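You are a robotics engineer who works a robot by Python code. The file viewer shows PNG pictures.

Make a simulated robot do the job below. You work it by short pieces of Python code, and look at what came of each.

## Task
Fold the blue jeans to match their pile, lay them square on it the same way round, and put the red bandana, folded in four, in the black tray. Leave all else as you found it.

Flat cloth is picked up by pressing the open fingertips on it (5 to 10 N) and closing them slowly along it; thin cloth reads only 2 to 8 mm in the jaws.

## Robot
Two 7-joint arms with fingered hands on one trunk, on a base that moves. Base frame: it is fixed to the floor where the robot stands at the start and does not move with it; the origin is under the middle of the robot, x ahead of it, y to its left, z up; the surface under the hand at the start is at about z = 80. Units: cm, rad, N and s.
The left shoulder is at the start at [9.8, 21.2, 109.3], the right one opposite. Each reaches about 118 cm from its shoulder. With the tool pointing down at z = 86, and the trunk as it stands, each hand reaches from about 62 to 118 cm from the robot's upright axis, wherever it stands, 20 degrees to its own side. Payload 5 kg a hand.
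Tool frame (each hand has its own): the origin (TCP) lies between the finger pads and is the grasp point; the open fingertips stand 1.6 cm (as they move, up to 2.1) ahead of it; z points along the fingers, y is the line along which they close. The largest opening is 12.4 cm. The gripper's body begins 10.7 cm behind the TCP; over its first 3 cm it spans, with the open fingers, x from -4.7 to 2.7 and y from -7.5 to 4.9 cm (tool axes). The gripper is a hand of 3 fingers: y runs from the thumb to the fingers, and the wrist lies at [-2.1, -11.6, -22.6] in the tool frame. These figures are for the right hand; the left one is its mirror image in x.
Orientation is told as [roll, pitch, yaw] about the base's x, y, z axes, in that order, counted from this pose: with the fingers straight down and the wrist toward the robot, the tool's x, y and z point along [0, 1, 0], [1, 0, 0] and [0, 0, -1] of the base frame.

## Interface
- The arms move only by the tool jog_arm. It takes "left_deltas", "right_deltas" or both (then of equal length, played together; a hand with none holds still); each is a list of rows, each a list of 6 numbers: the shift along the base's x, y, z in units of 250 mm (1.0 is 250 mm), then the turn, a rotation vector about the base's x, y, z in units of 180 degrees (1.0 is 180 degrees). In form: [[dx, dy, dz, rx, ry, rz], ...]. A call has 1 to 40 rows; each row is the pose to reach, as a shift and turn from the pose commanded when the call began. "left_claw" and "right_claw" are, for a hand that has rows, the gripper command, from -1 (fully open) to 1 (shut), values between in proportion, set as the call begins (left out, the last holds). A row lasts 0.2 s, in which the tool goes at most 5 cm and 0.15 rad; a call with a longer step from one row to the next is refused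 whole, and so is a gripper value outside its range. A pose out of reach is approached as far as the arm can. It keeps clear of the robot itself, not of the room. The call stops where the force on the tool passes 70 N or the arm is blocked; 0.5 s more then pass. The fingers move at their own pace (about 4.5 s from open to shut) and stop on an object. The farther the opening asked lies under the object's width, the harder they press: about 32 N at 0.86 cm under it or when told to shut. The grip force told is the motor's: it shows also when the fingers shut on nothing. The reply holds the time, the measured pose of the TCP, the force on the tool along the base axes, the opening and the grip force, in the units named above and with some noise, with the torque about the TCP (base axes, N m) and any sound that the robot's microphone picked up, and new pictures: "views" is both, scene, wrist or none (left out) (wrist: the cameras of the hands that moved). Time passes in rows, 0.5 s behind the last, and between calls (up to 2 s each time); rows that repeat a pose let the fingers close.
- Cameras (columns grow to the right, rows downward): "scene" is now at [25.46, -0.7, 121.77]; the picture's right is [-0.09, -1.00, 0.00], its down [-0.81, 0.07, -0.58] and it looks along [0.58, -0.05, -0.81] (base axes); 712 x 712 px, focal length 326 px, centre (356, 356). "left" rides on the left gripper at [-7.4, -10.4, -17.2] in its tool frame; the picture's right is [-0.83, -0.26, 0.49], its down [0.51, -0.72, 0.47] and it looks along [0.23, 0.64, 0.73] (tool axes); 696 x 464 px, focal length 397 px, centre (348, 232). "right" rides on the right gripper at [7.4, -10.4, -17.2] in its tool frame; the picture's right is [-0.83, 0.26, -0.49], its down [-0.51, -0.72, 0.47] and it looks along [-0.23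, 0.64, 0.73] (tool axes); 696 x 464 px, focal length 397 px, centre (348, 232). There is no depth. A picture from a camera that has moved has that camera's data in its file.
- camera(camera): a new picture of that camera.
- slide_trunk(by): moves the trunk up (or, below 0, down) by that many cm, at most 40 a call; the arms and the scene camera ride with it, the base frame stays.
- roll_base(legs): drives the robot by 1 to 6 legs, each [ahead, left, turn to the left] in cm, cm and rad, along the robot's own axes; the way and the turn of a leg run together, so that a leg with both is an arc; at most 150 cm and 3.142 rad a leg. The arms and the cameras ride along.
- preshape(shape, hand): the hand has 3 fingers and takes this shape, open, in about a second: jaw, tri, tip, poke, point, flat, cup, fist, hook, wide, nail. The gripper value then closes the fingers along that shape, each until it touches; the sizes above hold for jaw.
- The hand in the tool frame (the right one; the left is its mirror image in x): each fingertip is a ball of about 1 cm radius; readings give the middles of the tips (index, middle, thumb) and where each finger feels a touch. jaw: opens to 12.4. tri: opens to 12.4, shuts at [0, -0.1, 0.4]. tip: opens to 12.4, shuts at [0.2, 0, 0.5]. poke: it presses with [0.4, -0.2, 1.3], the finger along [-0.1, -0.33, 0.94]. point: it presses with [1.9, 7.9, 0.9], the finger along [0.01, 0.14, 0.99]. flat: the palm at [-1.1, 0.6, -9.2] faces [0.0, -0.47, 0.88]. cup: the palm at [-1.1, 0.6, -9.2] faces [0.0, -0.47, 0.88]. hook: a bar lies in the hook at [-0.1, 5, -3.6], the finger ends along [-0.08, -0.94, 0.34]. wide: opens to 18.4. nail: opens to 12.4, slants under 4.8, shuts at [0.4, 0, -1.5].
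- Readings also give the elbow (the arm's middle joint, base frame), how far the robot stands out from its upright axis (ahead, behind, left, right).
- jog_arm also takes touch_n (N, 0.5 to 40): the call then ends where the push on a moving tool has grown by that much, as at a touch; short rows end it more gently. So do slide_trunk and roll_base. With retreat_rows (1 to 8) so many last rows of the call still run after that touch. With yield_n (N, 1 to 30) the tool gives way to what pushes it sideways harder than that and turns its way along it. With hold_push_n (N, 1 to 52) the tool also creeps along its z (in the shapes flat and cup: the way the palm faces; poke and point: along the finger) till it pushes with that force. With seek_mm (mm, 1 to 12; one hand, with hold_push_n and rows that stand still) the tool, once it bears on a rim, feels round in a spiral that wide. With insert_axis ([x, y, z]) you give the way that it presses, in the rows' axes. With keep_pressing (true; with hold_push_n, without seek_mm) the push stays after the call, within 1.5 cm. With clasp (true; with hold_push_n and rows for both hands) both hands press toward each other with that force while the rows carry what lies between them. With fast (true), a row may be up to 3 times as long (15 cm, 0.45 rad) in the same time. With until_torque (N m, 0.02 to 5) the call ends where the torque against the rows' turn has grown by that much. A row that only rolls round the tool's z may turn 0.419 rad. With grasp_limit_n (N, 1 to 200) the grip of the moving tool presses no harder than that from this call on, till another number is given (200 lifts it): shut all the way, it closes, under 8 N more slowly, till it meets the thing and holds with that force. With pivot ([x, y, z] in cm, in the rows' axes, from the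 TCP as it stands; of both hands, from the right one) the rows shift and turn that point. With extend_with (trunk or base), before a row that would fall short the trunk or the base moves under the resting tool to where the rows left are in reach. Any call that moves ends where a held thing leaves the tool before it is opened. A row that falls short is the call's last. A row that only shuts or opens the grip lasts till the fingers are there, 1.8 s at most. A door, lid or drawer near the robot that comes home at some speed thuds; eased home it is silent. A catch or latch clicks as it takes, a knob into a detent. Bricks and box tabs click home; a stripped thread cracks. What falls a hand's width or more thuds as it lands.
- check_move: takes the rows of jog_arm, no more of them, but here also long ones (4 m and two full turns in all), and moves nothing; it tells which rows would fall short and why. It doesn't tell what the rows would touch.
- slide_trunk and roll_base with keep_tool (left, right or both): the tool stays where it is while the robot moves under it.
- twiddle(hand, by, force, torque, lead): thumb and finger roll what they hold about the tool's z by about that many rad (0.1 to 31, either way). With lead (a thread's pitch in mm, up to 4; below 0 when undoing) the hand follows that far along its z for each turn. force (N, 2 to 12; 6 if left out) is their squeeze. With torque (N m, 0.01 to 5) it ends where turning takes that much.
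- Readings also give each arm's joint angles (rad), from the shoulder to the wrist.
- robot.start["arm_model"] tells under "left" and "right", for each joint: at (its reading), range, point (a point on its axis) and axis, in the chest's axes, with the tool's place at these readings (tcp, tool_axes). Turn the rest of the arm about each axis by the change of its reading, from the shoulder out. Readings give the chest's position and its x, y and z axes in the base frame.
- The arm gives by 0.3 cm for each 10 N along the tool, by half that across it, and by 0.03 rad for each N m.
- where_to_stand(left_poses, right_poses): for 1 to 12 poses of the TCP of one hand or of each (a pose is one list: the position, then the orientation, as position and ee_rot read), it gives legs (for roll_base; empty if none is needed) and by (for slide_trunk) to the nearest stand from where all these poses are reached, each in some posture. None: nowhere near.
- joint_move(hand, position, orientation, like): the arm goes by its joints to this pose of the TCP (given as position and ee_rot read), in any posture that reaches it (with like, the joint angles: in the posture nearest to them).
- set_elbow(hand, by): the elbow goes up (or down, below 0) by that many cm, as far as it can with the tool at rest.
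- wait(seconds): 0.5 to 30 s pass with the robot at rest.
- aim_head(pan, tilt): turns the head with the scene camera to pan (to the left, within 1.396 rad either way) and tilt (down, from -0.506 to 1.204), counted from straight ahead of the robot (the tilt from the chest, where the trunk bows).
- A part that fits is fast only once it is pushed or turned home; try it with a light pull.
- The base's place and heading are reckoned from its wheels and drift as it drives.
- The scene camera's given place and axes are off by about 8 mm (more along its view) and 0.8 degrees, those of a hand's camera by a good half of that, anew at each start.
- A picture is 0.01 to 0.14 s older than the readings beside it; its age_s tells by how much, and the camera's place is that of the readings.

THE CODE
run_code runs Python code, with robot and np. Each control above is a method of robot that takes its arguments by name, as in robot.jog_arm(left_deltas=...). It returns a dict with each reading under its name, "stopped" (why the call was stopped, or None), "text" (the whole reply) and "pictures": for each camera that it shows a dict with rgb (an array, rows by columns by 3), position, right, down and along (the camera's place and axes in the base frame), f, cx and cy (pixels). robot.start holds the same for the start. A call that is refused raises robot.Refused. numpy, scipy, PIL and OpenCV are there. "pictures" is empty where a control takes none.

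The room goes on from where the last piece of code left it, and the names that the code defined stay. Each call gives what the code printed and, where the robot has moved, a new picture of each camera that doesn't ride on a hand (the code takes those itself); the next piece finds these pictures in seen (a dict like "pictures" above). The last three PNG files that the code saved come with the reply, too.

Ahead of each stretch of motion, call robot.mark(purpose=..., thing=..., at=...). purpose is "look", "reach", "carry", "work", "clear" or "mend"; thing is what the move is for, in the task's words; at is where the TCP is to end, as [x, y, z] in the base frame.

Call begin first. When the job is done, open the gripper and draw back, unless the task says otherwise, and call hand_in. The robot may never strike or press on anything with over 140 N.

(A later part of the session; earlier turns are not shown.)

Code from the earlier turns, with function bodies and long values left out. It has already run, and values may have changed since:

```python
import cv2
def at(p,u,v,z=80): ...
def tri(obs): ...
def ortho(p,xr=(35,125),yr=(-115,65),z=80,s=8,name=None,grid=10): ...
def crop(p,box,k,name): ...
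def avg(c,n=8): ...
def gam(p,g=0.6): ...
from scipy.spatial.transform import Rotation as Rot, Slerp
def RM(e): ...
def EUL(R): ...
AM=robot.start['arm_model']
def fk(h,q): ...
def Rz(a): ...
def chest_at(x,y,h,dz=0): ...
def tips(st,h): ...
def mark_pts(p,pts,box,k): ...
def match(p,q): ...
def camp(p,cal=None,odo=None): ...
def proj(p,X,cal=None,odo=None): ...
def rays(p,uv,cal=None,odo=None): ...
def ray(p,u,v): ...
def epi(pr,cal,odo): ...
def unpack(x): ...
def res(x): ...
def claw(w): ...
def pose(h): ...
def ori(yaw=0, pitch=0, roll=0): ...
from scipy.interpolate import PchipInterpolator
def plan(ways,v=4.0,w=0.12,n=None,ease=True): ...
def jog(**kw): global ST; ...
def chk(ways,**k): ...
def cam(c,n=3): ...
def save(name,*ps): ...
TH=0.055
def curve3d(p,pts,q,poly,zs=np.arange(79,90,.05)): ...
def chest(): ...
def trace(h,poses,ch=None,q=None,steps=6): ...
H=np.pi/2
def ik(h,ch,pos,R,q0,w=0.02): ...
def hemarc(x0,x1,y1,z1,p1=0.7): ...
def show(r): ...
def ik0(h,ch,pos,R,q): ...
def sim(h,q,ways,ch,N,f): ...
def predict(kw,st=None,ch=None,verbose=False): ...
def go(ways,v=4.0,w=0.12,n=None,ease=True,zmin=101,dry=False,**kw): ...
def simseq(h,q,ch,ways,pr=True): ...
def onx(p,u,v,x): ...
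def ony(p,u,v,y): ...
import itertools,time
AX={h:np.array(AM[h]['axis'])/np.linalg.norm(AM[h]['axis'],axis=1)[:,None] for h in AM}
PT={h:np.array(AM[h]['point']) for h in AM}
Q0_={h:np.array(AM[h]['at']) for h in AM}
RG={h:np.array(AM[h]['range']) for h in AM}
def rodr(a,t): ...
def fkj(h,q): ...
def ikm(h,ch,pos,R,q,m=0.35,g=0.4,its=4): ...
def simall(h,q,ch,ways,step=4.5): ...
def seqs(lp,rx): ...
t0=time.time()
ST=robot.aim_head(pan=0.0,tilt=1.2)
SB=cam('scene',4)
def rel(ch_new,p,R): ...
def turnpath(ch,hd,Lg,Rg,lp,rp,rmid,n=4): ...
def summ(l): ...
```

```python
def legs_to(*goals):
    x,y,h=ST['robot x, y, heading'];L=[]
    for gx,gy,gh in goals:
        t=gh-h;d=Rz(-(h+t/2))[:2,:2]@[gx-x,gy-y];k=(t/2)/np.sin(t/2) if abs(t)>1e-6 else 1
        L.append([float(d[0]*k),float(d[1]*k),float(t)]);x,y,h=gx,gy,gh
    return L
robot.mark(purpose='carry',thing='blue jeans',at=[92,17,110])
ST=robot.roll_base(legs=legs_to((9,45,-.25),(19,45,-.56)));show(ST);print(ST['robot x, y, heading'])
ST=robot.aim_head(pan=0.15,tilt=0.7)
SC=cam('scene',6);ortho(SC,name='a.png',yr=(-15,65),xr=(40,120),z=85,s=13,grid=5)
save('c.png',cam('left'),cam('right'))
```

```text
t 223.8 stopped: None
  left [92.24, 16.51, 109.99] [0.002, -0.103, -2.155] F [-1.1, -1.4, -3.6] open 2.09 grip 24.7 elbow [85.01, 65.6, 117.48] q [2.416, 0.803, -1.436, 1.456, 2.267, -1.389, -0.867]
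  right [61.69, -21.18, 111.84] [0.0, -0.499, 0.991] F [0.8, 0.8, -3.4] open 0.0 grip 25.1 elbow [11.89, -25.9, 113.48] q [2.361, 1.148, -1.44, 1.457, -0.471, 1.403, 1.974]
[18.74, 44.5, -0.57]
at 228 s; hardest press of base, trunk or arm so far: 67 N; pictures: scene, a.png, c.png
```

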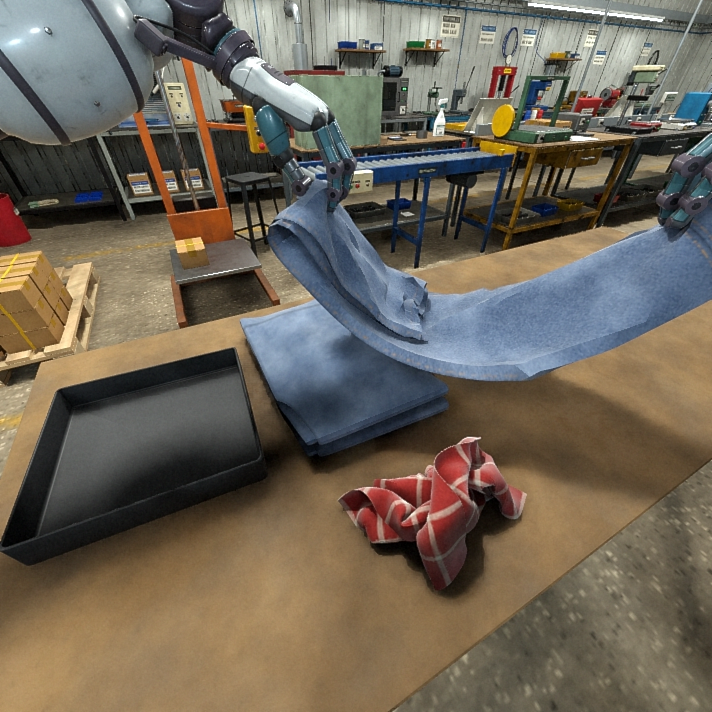

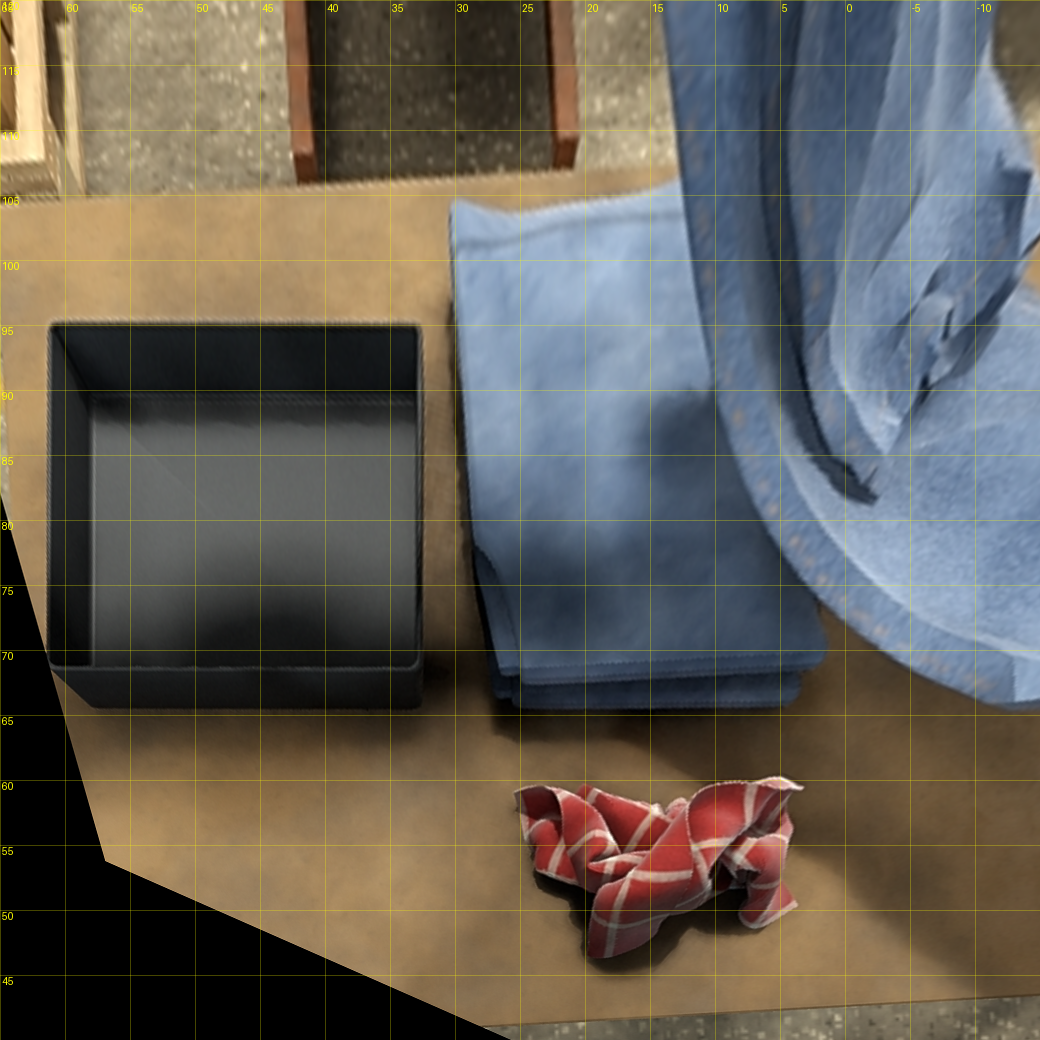

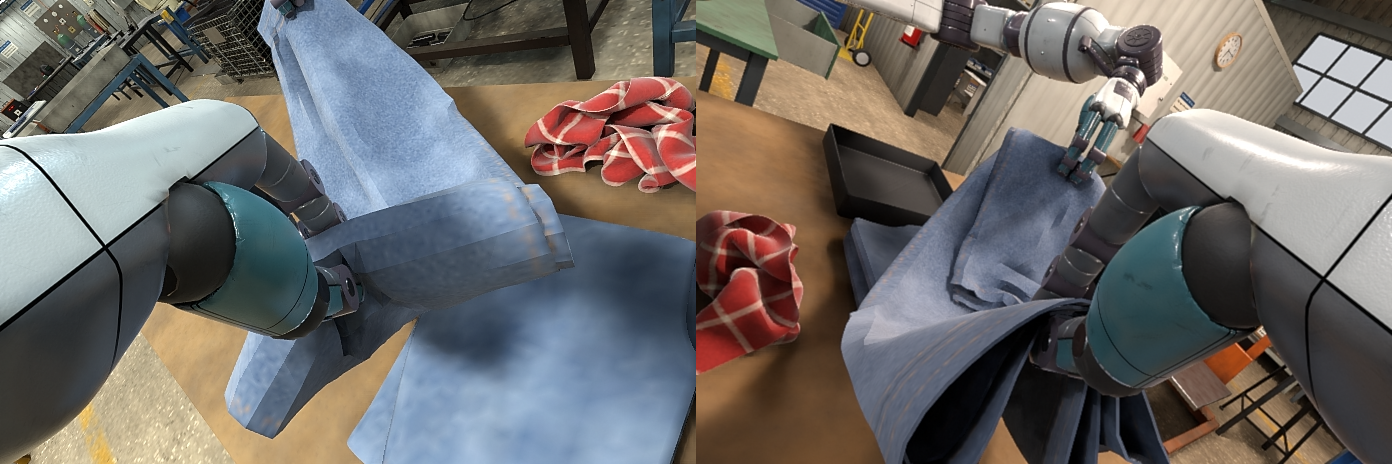

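```python
ch=chest()
W1=dict(left=[([97,14.5,111],ori(-2.75,0.15))],right=[([61,-6,115],ori(0.62,-.7))])
pr=predict(plan(W1,v=2.5,w=.08));print(pr)
q0=np.array(pr['right']['q']);Lp_=np.array(W1['left'][0][0])
for tgt,pit,seed in[([63,16,119],-.25,[2.6,.7,-1.5,2.1,1.5,-1.2,.8]),([63,16,119],-.25,[2.3,.7,-1.1,2.1,1.2,-1.4,.8]),([62,8,118],-.4,[2.5,.9,-1.5,2.1,1.0,-1.0,1.0])]:
    qt,e=ik('right',ch,tgt,ori(TH if tgt[1]>10 else .25,pit),np.array(seed));print('target',qt,round(e,2))
    for t in np.linspace(0,1,7):
        p,Rq,P_,_=fkj('right',q0+(qt-q0)*t);p=ch[1]@p+ch[0];P_=P_@ch[1].T+ch[0]
        print('   ',p.round(0),'d',round(np.linalg.norm(p-Lp_)),'el',P_[3].round(0),'wr',P_[5].round(0),'eul',EUL(ch[1]@Rq).round(2))
    l=simall('right',qt,ch,[([63,17.5,113],ori(TH,-.2)),([71,17.8,116],ori(TH,0)),([88,18.6,110],ori(TH,.3)),([98,19.2,91],ori(TH,.6))]);print(summ(l))
print(SC['position'])
```

```text
{'left': {'elmin': 117.6, 'elend': 123.3, 'wrist': 131.3, 'err': 0.0, 'margin': 0.19, 'q': [2.53, 0.52, -1.61, 1.07, 2.28, -1.81, -1.49]}, 'right': {'elmin': 112.2, 'elend': 112.2, 'wrist': 124.8, 'err': 0.0, 'margin': 0.45, 'q': [2.41, 1.39, -1.44, 2.07, -0.59, 0.69, 2.37]}}
target [ 2.67  0.84 -1.26  2.33  1.52 -1.3   1.02] 0.0
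    [ 61.  -6. 115.] d 42 el [  1. -24. 112.] wr [ 43. -21. 125.] eul [-0.01 -0.7   0.63]
    [ 65.   0. 127.] d 38 el [  5. -25. 114.] wr [ 46. -16. 128.] eul [-0.02 -1.04  0.62]
    [ 68.   4. 135.] d 39 el [  8. -25. 116.] wr [ 47. -10. 131.] eul [ 0.26 -1.23  0.26]
    [ 71.   6. 138.] d 38 el [ 12. -25. 118.] wr [ 48.  -4. 134.] eul [ 0.61 -1.17 -0.21]
    [ 73.   9. 134.] d 34 el [ 16. -25. 121.] wr [ 48.   2. 136.] eul [ 0.53 -0.95 -0.26]
    [ 70.  13. 127.] d 31 el [ 20. -24. 123.] wr [ 48.   7. 137.] eul [ 0.27 -0.64 -0.13]
    [ 63.  16. 119.] d 35 el [ 23. -23. 126.] wr [ 46.  13. 138.] eul [ 0.   -0.25  0.06]
err 0.0 el 115 m 0.11 q [ 2.3 -0.1 -1.6  0.9  1.7 -1.5  0.4]
target [ 2.38  0.74 -0.93  2.33  1.44 -1.54  1.  ] 0.0
    [ 61.  -6. 115.] d 42 el [  1. -24. 112.] wr [ 43. -21. 125.] eul [-0.01 -0.7   0.63]
    [ 66.   0. 128.] d 38 el [  5. -25. 113.] wr [ 46. -15. 128.] eul [-0.04 -1.07  0.63]
    [ 70.   4. 136.] d 39 el [ 10. -26. 115.] wr [ 48.  -9. 131.] eul [ 0.32 -1.28  0.16]
    [ 73.   5. 139.] d 38 el [ 15. -26. 116.] wr [ 49.  -3. 133.] eul [ 0.75 -1.19 -0.4 ]
    [ 74.   8. 135.] d 34 el [ 20. -26. 117.] wr [ 49.   3. 135.] eul [ 0.61 -0.95 -0.39]
    [ 71.  13. 127.] d 30 el [ 25. -25. 117.] wr [ 48.   8. 137.] eul [ 0.31 -0.63 -0.19]
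    [ 63.  16. 119.] d 35 el [ 30. -23. 118.] wr [ 46.  13. 138.] eul [ 0.   -0.25  0.05]
err 0.0 el 111 m 0.11 q [ 2.2 -0.1 -1.4  0.9  1.5 -1.7  0.4]
target [ 2.58  1.13 -1.29  2.34  1.61 -0.97  0.6 ] 0.0
    [ 61.  -6. 115.] d 42 el [  1. -24. 112.] wr [ 43. -21. 125.] eul [-0.01 -0.7   0.63]
    [ 64.  -2. 125.] d 40 el [  2. -24. 113.] wr [ 44. -18. 127.] eul [-0.1  -1.02  0.69]
    [ 66.  -0. 132.] d 40 el [  4. -25. 114.] wr [ 45. -14. 129.] eul [-0.02 -1.22  0.5 ]
    [ 68.  -0. 134.] d 40 el [  6. -25. 115.] wr [ 45. -10. 131.] eul [ 0.25 -1.22  0.09]
    [ 69.   1. 132.] d 37 el [  8. -25. 116.] wr [ 45.  -6. 132.] eul [ 0.28 -1.05 -0.05]
    [ 68.   4. 125.] d 34 el [ 10. -25. 118.] wr [ 44.  -3. 133.] eul [ 0.13 -0.76  0.05]
    [ 62.   8. 118.] d 36 el [ 11. -25. 119.] wr [ 44.   1. 134.] eul [ 0.   -0.4   0.25]
err 0.0 el 115 m 0.11 q [ 2.3 -0.1 -1.6  0.9  1.7 -1.5  0.4]
[ 42.18  31.51 123.78]
at 228 s; hardest press of base, trunk or arm so far: 67 N; pictures: none, as the robot has not moved
```

```python
robot.mark(purpose='carry',thing='blue jeans',at=[64,15,118])
go(dict(left=[([96.5,14.5,110.5],ori(-2.75,0.2))],right=[([61,-6,115],ori(0.62,-.7))]),v=2.2,w=.07)
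qt,e=ik('right',chest(),[63.5,15,118],ori(TH,-.12),np.array([2.6,.8,-1.26,2.3,1.5,-1.35,1.0]));print(qt,e)
ST=robot.joint_move(hand='right',position=[63.5,15,118],orientation=EUL(ori(TH,-.12)).tolist(),like=qt.tolist());show(ST)
save('c.png',cam('left'),cam('right'))
```

```text
pred {'left': {'elmin': 117.6, 'elend': 123.6, 'wrist': 131.3, 'err': 0.0, 'margin': 0.22, 'q': [2.54, 0.53, -1.62, 1.12, 2.24, -1.79, -1.47]}, 'right': {'elmin': 112.2, 'elend': 112.2, 'wrist': 124.8, 'err': 0.0, 'margin': 0.45, 'q': [2.41, 1.39, -1.44, 2.07, -0.59, 0.69, 2.37]}}
t 231.7 stopped: None
  left [96.44, 14.52, 110.6] [-0.002, 0.206, -2.751] F [-1.1, 0.0, -2.9] open 2.0 grip 25.0 elbow [84.58, 52.81, 121.41] q [2.475, 0.529, -1.487, 1.122, 2.154, -1.841, -1.426]
  right [60.98, -6.02, 115.01] [0.001, -0.7, 0.625] F [1.1, 0.4, -3.1] open 0.0 grip 24.9 elbow [0.79, -23.82, 112.11] q [2.393, 1.384, -1.429, 2.063, -0.583, 0.693, 2.363]
[ 2.62  0.8  -1.24  2.26  1.61 -1.39  0.95] 2.9489877328468532e-05
Traceback (most recent call last):
  File "code71", line 5, in <module>
    ST=robot.joint_move(hand='right',position=[63.5,15,118],orientation=EUL(ori(TH,-.12)).tolist(),like=qt.tolist());show(ST)
Refused: it found no way there; nothing moved
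at 232 s; hardest press of base, trunk or arm so far: 67 N; pictures: scene
```

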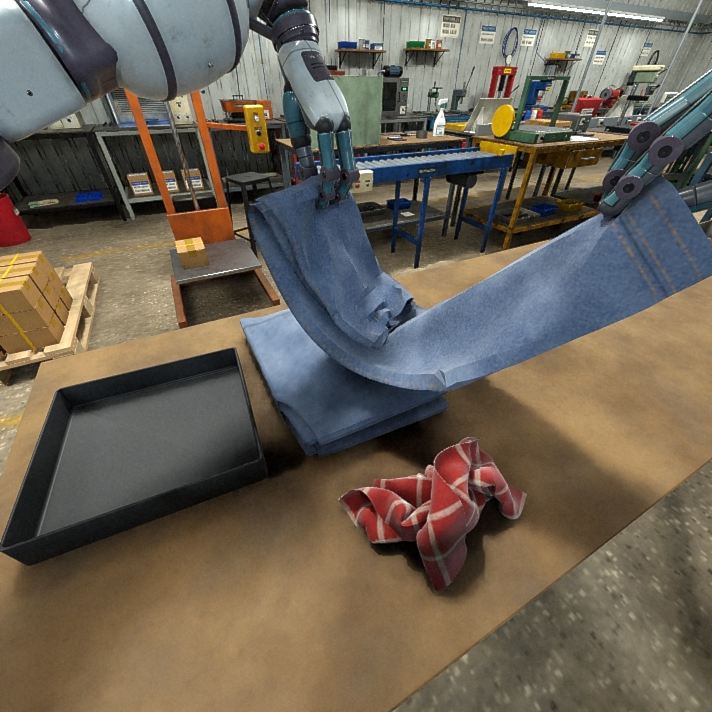

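```python
ch=chest();q0=np.array(ST['right_joint angles']);p0=pose('right')[0]
for tgt,yw,pit in[([63,8,120],.2,-.5),([64,8,120],.15,-.55),([64,6,121],.2,-.6),([64,10,121],.1,-.5)]:
    qt,e=ik('right',ch,tgt,ori(yw,pit),np.array([2.55,1.05,-1.29,2.25,1.5,-.85,.75]))
    dev=0
    for t in np.linspace(0,1,21):
        p=ch[1]@fkj('right',q0+(qt-q0)*t)[0]+ch[0];d=np.array(tgt)-p0;s=np.clip((p-p0)@d/(d@d),0,1);dev=max(dev,np.linalg.norm(p-p0-s*d))
    l=simall('right',qt,ch,[([63,17.5,114],ori(TH,-.15)),([71,17.8,116],ori(TH,0)),([88,18.6,110],ori(TH,.3)),([98,19.2,91],ori(TH,.6))])
    print(tgt,qt,round(e,2),'dev',round(dev,1),summ(l))
```

```text
[63, 8, 120] [ 2.58  1.13 -1.28  2.36  1.49 -0.92  0.71] 0.0 dev 16.9 err 0.0 el 115 m 0.14 q [ 2.3 -0.1 -1.6  0.9  1.7 -1.5  0.4]
[64, 8, 120] [ 2.57  1.13 -1.29  2.38  1.36 -0.92  0.82] 0.0 dev 15.8 err 0.0 el 115 m 0.13 q [ 2.3 -0.1 -1.6  0.9  1.7 -1.5  0.4]
[64, 6, 121] [ 2.54  1.18 -1.28  2.35  1.43 -0.82  0.69] 0.0 dev 14.6 err 0.0 el 115 m 0.14 q [ 2.3 -0.1 -1.6  0.9  1.7 -1.5  0.4]
[64, 10, 121] [ 2.63  1.05 -1.29  2.38  1.37 -1.03  0.91] 0.0 dev 16.8 err 0.0 el 115 m 0.14 q [ 2.3 -0.1 -1.6  0.9  1.7 -1.5  0.4]
at 232 s; hardest press of base, trunk or arm so far: 67 N; pictures: none, as the robot has not moved
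```

```python
qt,e=ik('right',chest(),[64,8,120],ori(.15,-.55),np.array([2.57,1.13,-1.29,2.38,1.36,-.92,.82]))
ST=robot.joint_move(hand='right',position=[64,8,120],orientation=EUL(ori(.15,-.55)).tolist(),like=qt.tolist());show(ST)
robot.mark(purpose='carry',thing='blue jeans',at=[99.3,14.6,89.5])
OLf=ori(TH-2*H,0.3)
go(dict(left=[([97,14.5,106],OLf)],right=[([62,17.3,113.5],ori(TH,-.12))]),v=2,w=.07)
SD=cam('scene',4);save('c.png',cam('left'),cam('right'))
```

```text
Traceback (most recent call last):
  File "code73", line 3, in <module>
    ST=robot.joint_move(hand='right',position=[64,8,120],orientation=EUL(ori(.15,-.55)).tolist(),like=qt.tolist());show(ST)
Refused: it found no way there; nothing moved
at 232 s; hardest press of base, trunk or arm so far: 67 N; pictures: scene
```

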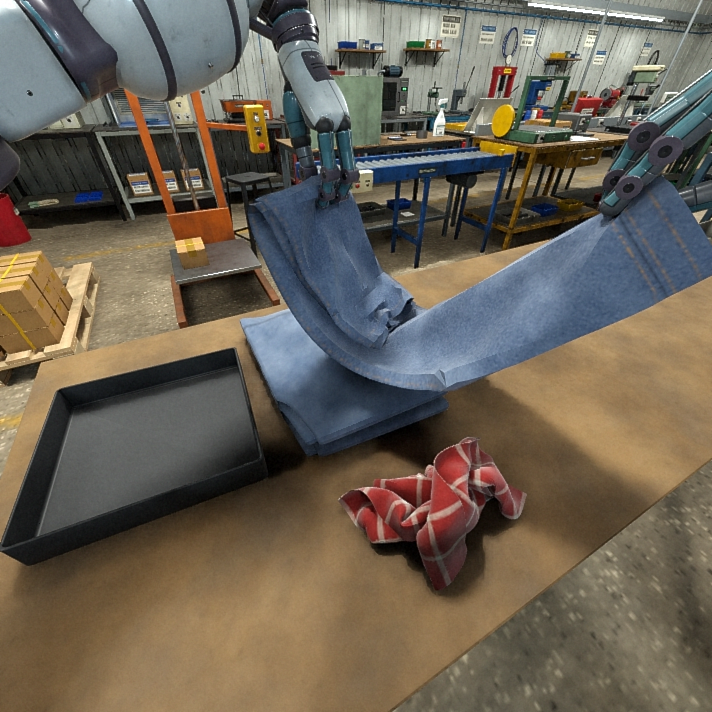

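```python
def rows_from_q(h,qs):
    ch=chest();p0,Q0=pose(h);pm,Qm,_,_=fkj(h,np.array(ST[h+'_joint angles']));off=p0-(ch[1]@pm+ch[0]);out=[]
    for q in qs:
        p,Rq,_,_=fkj(h,q);out.append(np.r_[(ch[1]@p+ch[0]+off-p0)/25,Rot.from_matrix(ch[1]@Rq@(ch[1]@Qm).T).as_rotvec()/np.pi].tolist())
    return out
q0=np.array(ST['right_joint angles']);ch=chest()
qe,_=ik('right',ch,[63,16,117],ori(TH,-.15),np.array([2.6,.8,-1.26,2.3,1.5,-1.35,1.0]))
qa=np.array([2.38,1.28,-1.42,2.1,-.1,.4,1.95]);qb=np.array([2.40,1.12,-1.38,2.15,.15,-.4,1.8])
N=32;u=np.linspace(0,1,N+1)[1:];vel=np.minimum(1,np.minimum(np.arange(1,N+1),np.arange(N,0,-1))/3.);u=np.cumsum(vel)/vel.sum()
qs=PchipInterpolator([0,.2,.45,1],np.array([q0,qa,qb,qe]))(u)
rows=rows_from_q('right',qs);D=np.array(rows)
print('max step',np.linalg.norm(np.diff(D[:,:3],axis=0),axis=1).max()*25,np.linalg.norm(np.diff(D[:,3:],axis=0),axis=1).max()*np.pi)
p0,Q0=pose('right')
for trial in range(4):
    q=q0+(np.random.randn(7)*.01 if trial else 0);tr=[]
    for d in D:
        q,e=ikm('right',ch,p0+d[:3]*25,Rot.from_rotvec(d[3:]*np.pi).as_matrix()@Q0,q);P_=fkj('right',q)[2]@ch[1].T+ch[0];tr.append((e,P_[3][2],q,p0+d[:3]*25,P_[5]))
    print(round(max(x[0] for x in tr),2),round(min(x[1] for x in tr)),tr[-1][2])
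    if not trial:
        for x in tr[::4]: print('    ',x[2],x[3].round(0),x[4].round(0),round(np.linalg.norm(x[3]-pose('left')[0])))
print(robot.check_move(right_deltas=rows)['text'])
```

```text
max step 3.4205021893972836 0.12491145086777751
0.0 111 [ 2.65  0.81 -1.27  2.3   1.58 -1.35  1.  ]
     [ 2.38  1.38 -1.42  2.07 -0.55  0.69  2.34] [ 61.  -5. 115.] [ 44. -21. 125.] 41
     [ 2.29  1.31 -1.32  2.09 -0.28  0.53  2.09] [ 64.  -1. 121.] [ 46. -18. 125.] 37
     [ 2.28  1.23 -1.29  2.11 -0.21  0.22  2.08] [ 69.   1. 126.] [ 49. -15. 125.] 34
     [ 2.58  1.16 -1.6   2.14 -0.17 -0.26  2.14] [ 75.  -2. 130.] [ 51. -10. 126.] 33
     [ 2.69  1.08 -1.69  2.17  0.13 -0.56  1.98] [ 78.  -3. 131.] [ 53.  -5. 128.] 32
     [ 2.7   1.   -1.62  2.2   0.51 -0.81  1.73] [ 78.  -1. 128.] [ 53.  -0. 131.] 30
     [ 2.69  0.93 -1.51  2.24  0.92 -1.03  1.45] [ 75.   4. 124.] [ 52.   5. 133.] 27
     [ 2.67  0.86 -1.37  2.28  1.35 -1.24  1.15] [ 68.  12. 119.] [ 50.  10. 136.] 29
0.0 111 [ 2.65  0.81 -1.27  2.3   1.58 -1.35  1.  ]
0.0 111 [ 2.65  0.81 -1.27  2.3   1.58 -1.35  1.  ]
0.0 111 [ 2.65  0.81 -1.27  2.3   1.58 -1.35  1.  ]
every row is in reach
right fingertips at the last pose, as now bent (base frame): [[63.5, 16.7, 116.7], [63.5, 14.6, 116.6], [61.5, 15.7, 116.5]]
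at 232 s; hardest press of base, trunk or arm so far: 67 N; pictures: scene
```

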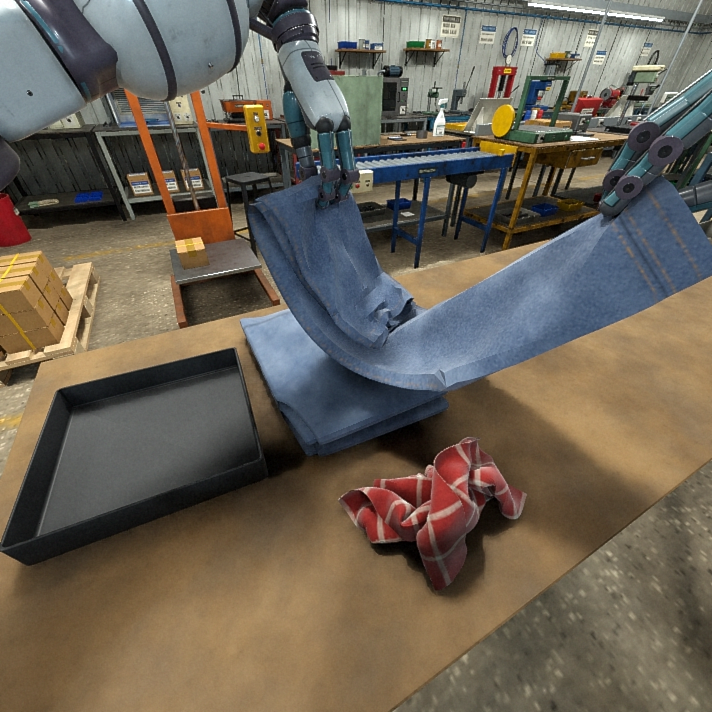

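```python
for d in D[::3]:
    R=Rot.from_rotvec(d[3:]*np.pi).as_matrix()@Q0;p=p0+d[:3]*25;dl=pose('left')[0]-p
    print(p.round(0),'tool x',R[:,0].round(2),'z',R[:,2].round(2),'to left az',round(np.degrees(np.arctan2(dl[1],dl[0]))),'band normal az',round(np.degrees(np.arctan2(R[1,0],R[0,0]))-90))
```

```text
[ 61.  -5. 115.] tool x [-0.6  0.8 -0. ] z [ 0.53  0.39 -0.75] to left az 29 band normal az 37
[ 63.  -2. 119.] tool x [-0.65  0.76 -0.02] z [ 0.6   0.49 -0.63] to left az 26 band normal az 41
[ 66.   1. 123.] tool x [-0.62  0.79 -0.01] z [ 0.68  0.53 -0.51] to left az 25 band normal az 38
[ 71.   0. 127.] tool x [-0.47  0.88  0.06] z [ 0.8   0.45 -0.41] to left az 29 band normal az 28
[ 75.  -2. 130.] tool x [-0.24  0.96  0.15] z [ 0.9   0.28 -0.34] to left az 39 band normal az 14
[ 77.  -3. 131.] tool x [-0.08  0.97  0.24] z [ 0.92  0.16 -0.35] to left az 42 band normal az 5
[ 78.  -2. 130.] tool x [0.05 0.95 0.29] z [ 0.89  0.09 -0.44] to left az 42 band normal az -3
[ 78.   0. 127.] tool x [0.16 0.94 0.29] z [ 0.81  0.05 -0.59] to left az 37 band normal az -10
[ 75.   4. 124.] tool x [0.21 0.95 0.23] z [ 0.65  0.04 -0.76] to left az 26 band normal az -12
[ 71.  10. 120.] tool x [0.15 0.98 0.11] z [ 0.42  0.04 -0.91] to left az 10 band normal az -8
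[ 64.  15. 117.] tool x [-0.03  1.    0.01] z [ 0.18  0.01 -0.98] to left az -1 band normal az 1
at 232 s; hardest press of base, trunk or arm so far: 67 N; pictures: none, as the robot has not moved
```

```python
robot.mark(purpose='carry',thing='blue jeans',at=[63,16,117])
OLf=ori(TH-2*H,0.3)
pl=plan(dict(left=[([98,14.5,108],OLf)]),n=32);pl['right_deltas']=rows
pr=predict(pl);print(pr);t=robot.check_move(**pl)['text'];print(t)
if t.startswith('every row') and max(x['err'] for x in pr.values())<.5:
    jog(**pl)
    SD=cam('scene',4);save('c.png',cam('left'),cam('right'))
```

```text
{'left': {'elmin': 122.1, 'elend': 128.5, 'wrist': 133.0, 'err': 0.0, 'margin': 0.18, 'q': [2.68, 0.47, -1.94, 1.13, 2.34, -1.75, -1.89]}, 'right': {'elmin': 111.3, 'elend': 125.6, 'wrist': 124.5, 'err': 0.0, 'margin': 0.21, 'q': [2.65, 0.81, -1.27, 2.3, 1.58, -1.35, 1.0]}}
every row is in reach
left fingertips at the last pose, as now bent (base frame): [[94.7, 15.3, 106.5], [95.0, 12.8, 106.6], [97.2, 14.9, 107.7]]
right fingertips at the last pose, as now bent (base frame): [[63.5, 16.7, 116.7], [63.5, 14.6, 116.6], [61.5, 15.7, 116.5]]
t 239.4 stopped: None
  left [97.97, 14.55, 107.95] [0.004, 0.293, -3.086] F [-1.8, 0.0, -3.2] open 2.0 grip 24.9 elbow [84.29, 51.6, 121.99] q [2.494, 0.501, -1.574, 1.124, 2.105, -1.894, -1.775]
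  right [62.94, 16.04, 117.03] [-0.004, -0.155, 0.052] F [1.0, -0.1, -3.3] open 0.0 grip 24.8 elbow [25.39, -22.6, 124.9] q [2.618, 0.803, -1.232, 2.309, 1.56, -1.374, 1.004]
at 241 s; hardest press of base, trunk or arm so far: 67 N; pictures: scene, c.png
```

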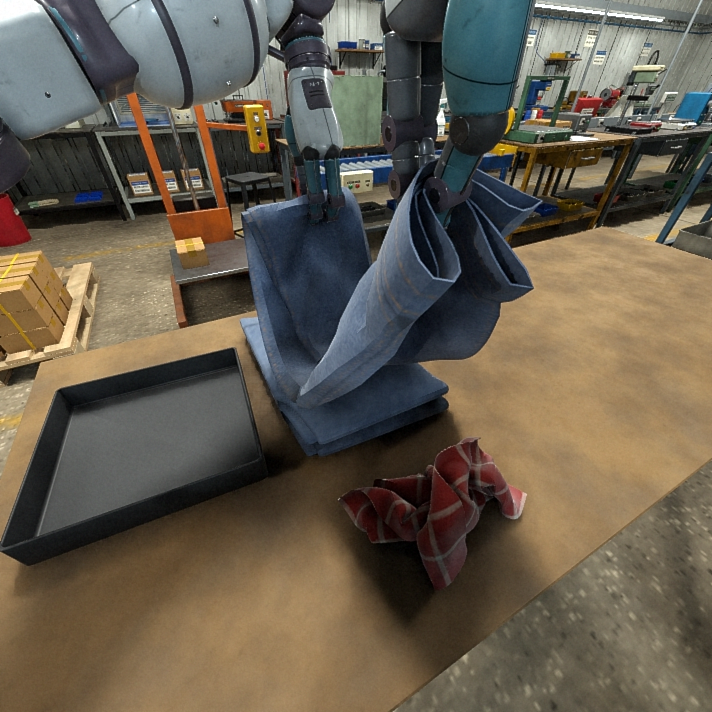

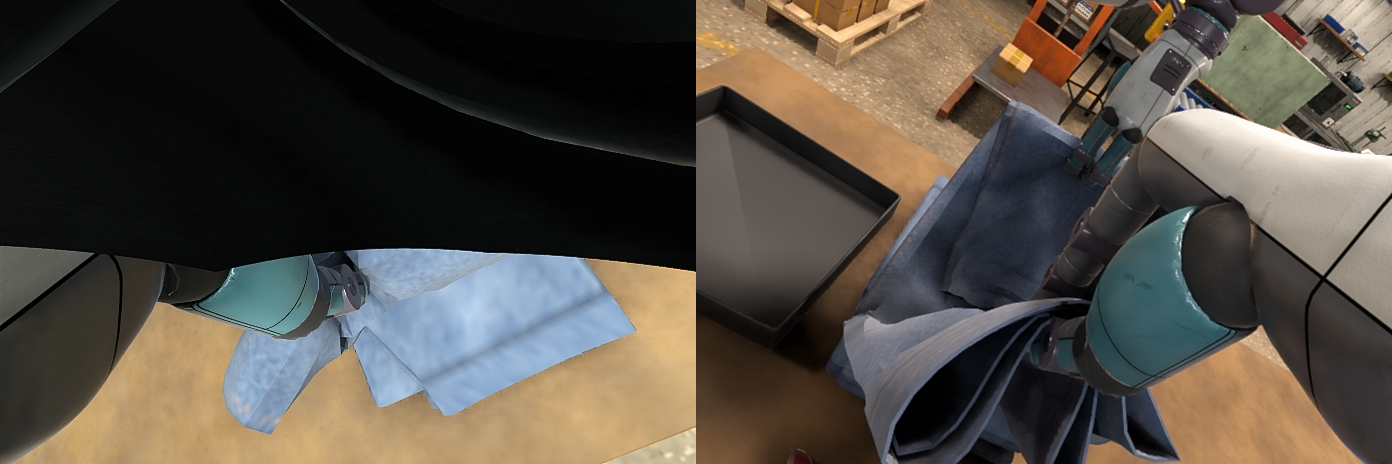

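```python
robot.mark(purpose='carry',thing='blue jeans',at=[99.3,14.6,89.6])
go(dict(left=[([99.2,14.6,100],OLf),([99.3,14.6,89.8],OLf)],right=[([61,17,123],ori(TH,-.2)),([60.5,17.3,128],ori(TH,-.25))]),v=1.8)
SD=cam('scene',4);crop(gam(SD,.8),(180,130,540,490),3.6,'a.png');save('c.png',cam('left'),cam('right'))
```

```text
pred {'left': {'elmin': 118.3, 'elend': 118.3, 'wrist': 114.8, 'err': 0.0, 'margin': 0.14, 'q': [2.44, 0.53, -1.88, 1.23, 2.16, -1.58, -1.88]}, 'right': {'elmin': 125.0, 'elend': 126.7, 'wrist': 137.9, 'err': 0.0, 'margin': 0.21, 'q': [2.63, 0.74, -0.99, 2.21, 1.63, -1.53, 0.98]}}
t 244.6 stopped: None
  left [99.31, 14.62, 89.95] [-0.002, 0.304, -3.086] F [-0.7, -0.2, -0.2] open 2.0 grip 25.4 elbow [86.01, 53.29, 113.6] q [2.306, 0.555, -1.637, 1.232, 1.991, -1.684, -1.82]
  right [60.58, 17.27, 127.95] [0.002, -0.244, 0.052] F [1.6, -0.1, -4.8] open 0.0 grip 25.1 elbow [27.0, -21.43, 126.9] q [2.639, 0.745, -1.0, 2.211, 1.641, -1.52, 0.984]
at 246 s; hardest press of base, trunk or arm so far: 67 N; pictures: scene, a.png, c.png
```

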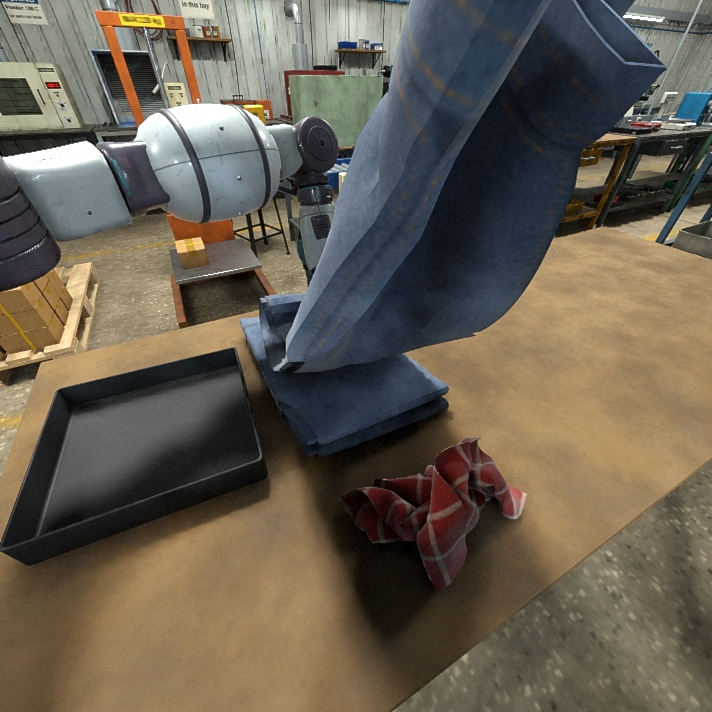

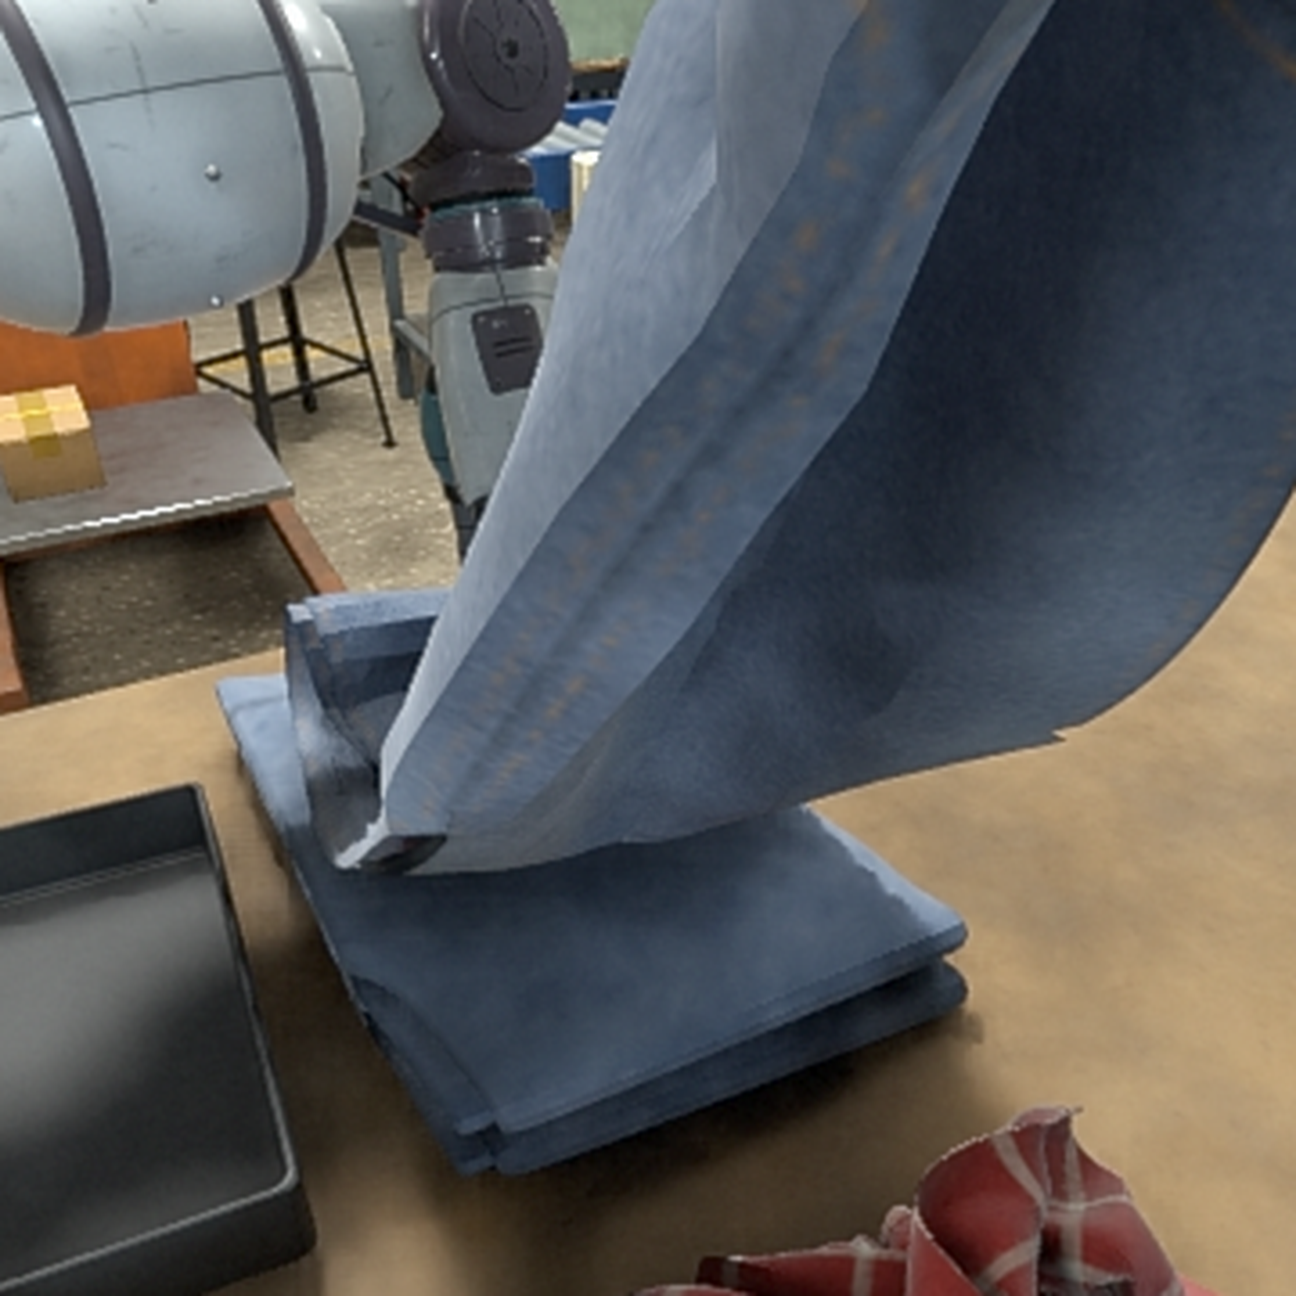

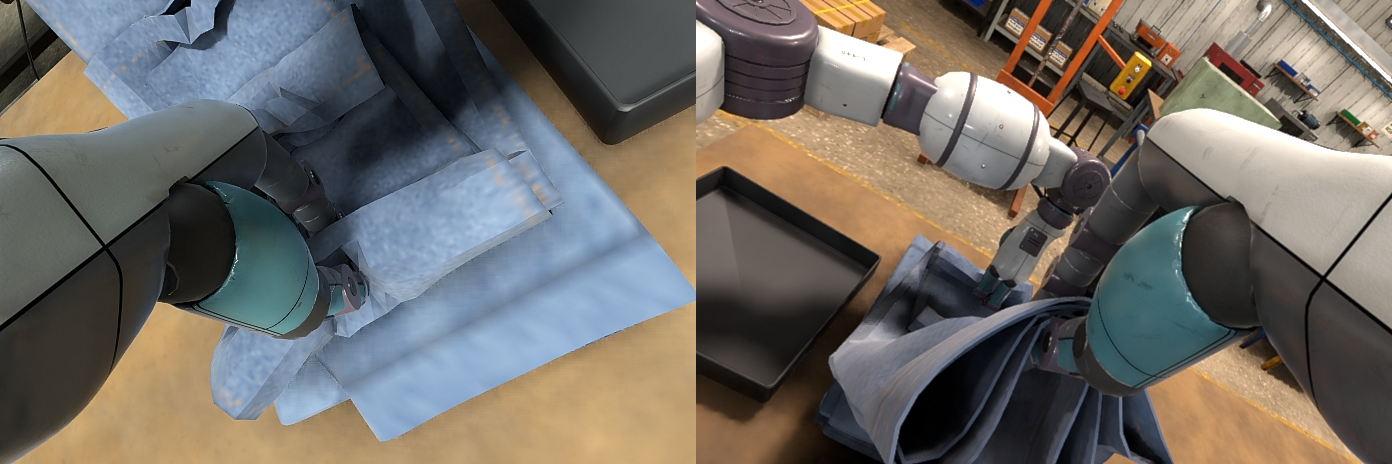

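```python
Lx=cam('left',6);crop(gam(Lx,.7),(60,0,580,260),2.8,'b.png')
robot.mark(purpose='carry',thing='blue jeans',at=[58,17.3,113])
go(dict(right=[([58.5,17.3,121],ori(TH,-.15)),([58,17.3,113.5],ori(TH,-.1))]),v=1.6,dry=True)
```

```text
pred {'right': {'elmin': 120.8, 'elend': 120.8, 'wrist': 134.8, 'err': 0.0, 'margin': 0.09, 'q': [2.48, 0.81, -1.08, 2.43, 1.58, -1.49, 1.07]}}
every row is in reach
right fingertips at the last pose, as now bent (base frame): [[58.4, 18.0, 113.2], [58.4, 15.8, 113.1], [56.4, 16.9, 113.1]]
at 246 s; hardest press of base, trunk or arm so far: 67 N; pictures: scene, b.png
```

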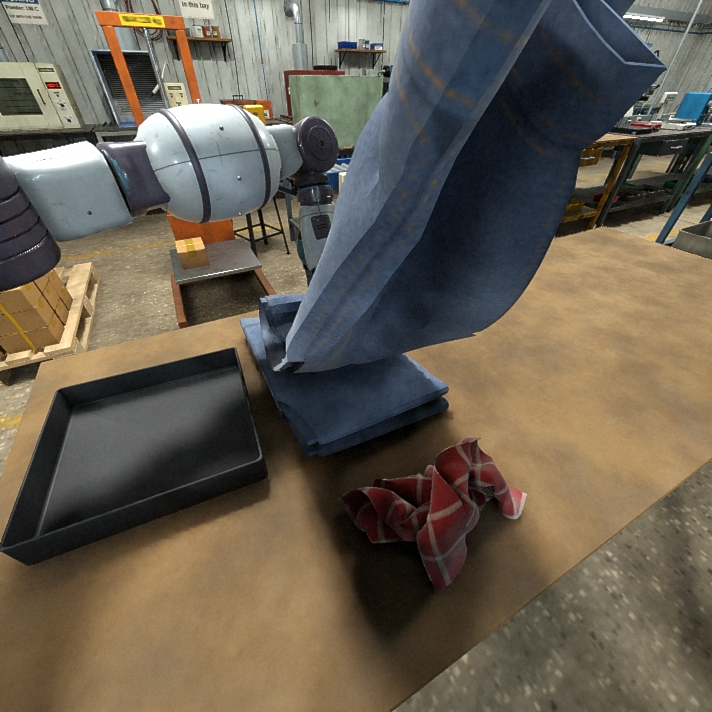

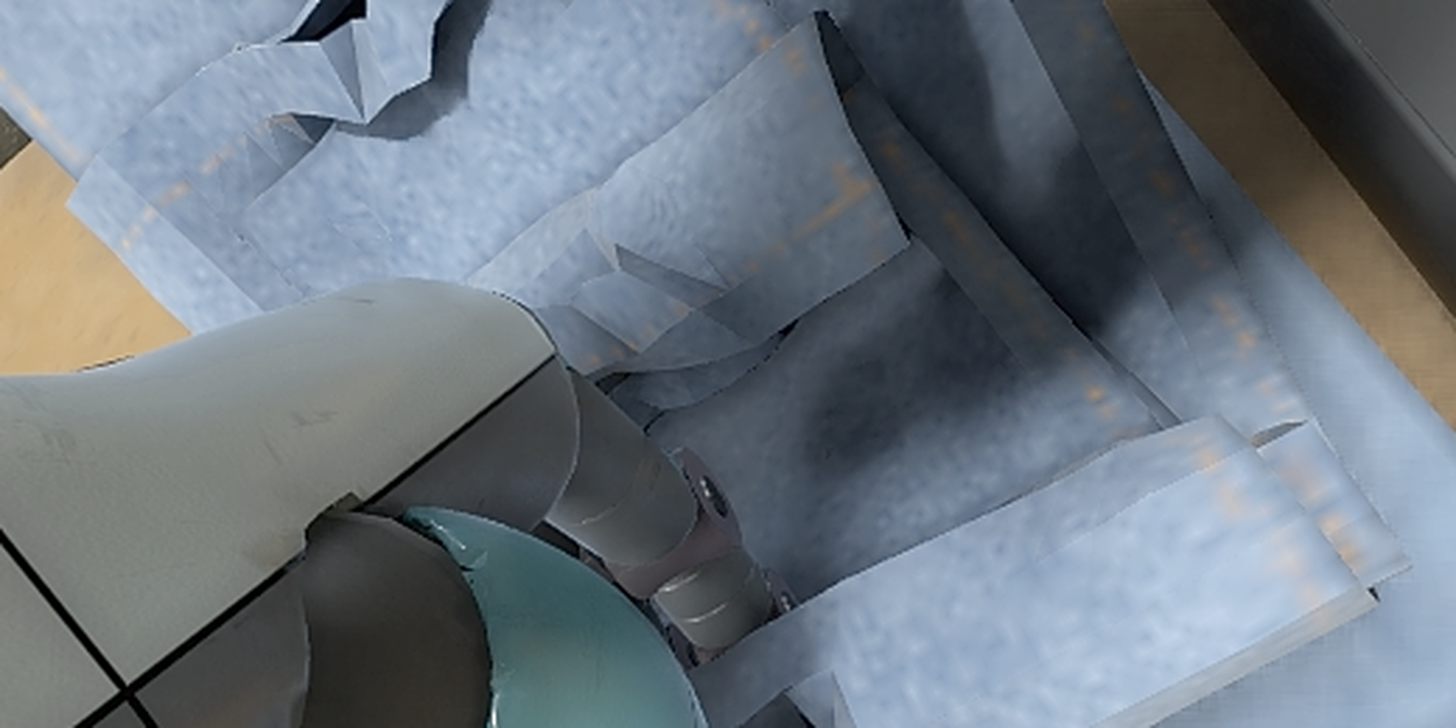

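```python
go(dict(right=[([58.5,17.3,121],ori(TH,-.15)),([57.5,17.3,113],ori(TH,-.08))]),v=1.6)
SD=cam('scene',4);crop(gam(SD,.8),(180,130,540,490),3.6,'a.png');Lx=cam('left');Rx=cam('right');save('c.png',Lx,Rx)
ortho(Lx,name='b.png',yr=(-5,40),xr=(60,110),z=86,s=20,grid=5)
```

```text
pred {'right': {'elmin': 120.8, 'elend': 120.8, 'wrist': 134.5, 'err': 0.0, 'margin': 0.08, 'q': [2.48, 0.81, -1.08, 2.43, 1.6, -1.5, 1.08]}}
t 248.4 stopped: None
  left [99.29, 14.61, 89.94] [-0.002, 0.304, -3.088] F [-0.7, -0.2, 0.2] open 2.0 grip 25.0 elbow [86.01, 53.29, 113.6] q [2.304, 0.555, -1.637, 1.23, 1.991, -1.684, -1.822]
  right [57.46, 17.34, 113.04] [0.0, -0.082, 0.054] F [0.3, -0.2, -2.6] open 0.0 grip 25.0 elbow [26.1, -23.59, 121.1] q [2.492, 0.813, -1.094, 2.431, 1.597, -1.494, 1.077]
at 249 s; hardest press of base, trunk or arm so far: 67 N; pictures: scene, a.png, c.png, b.png
```

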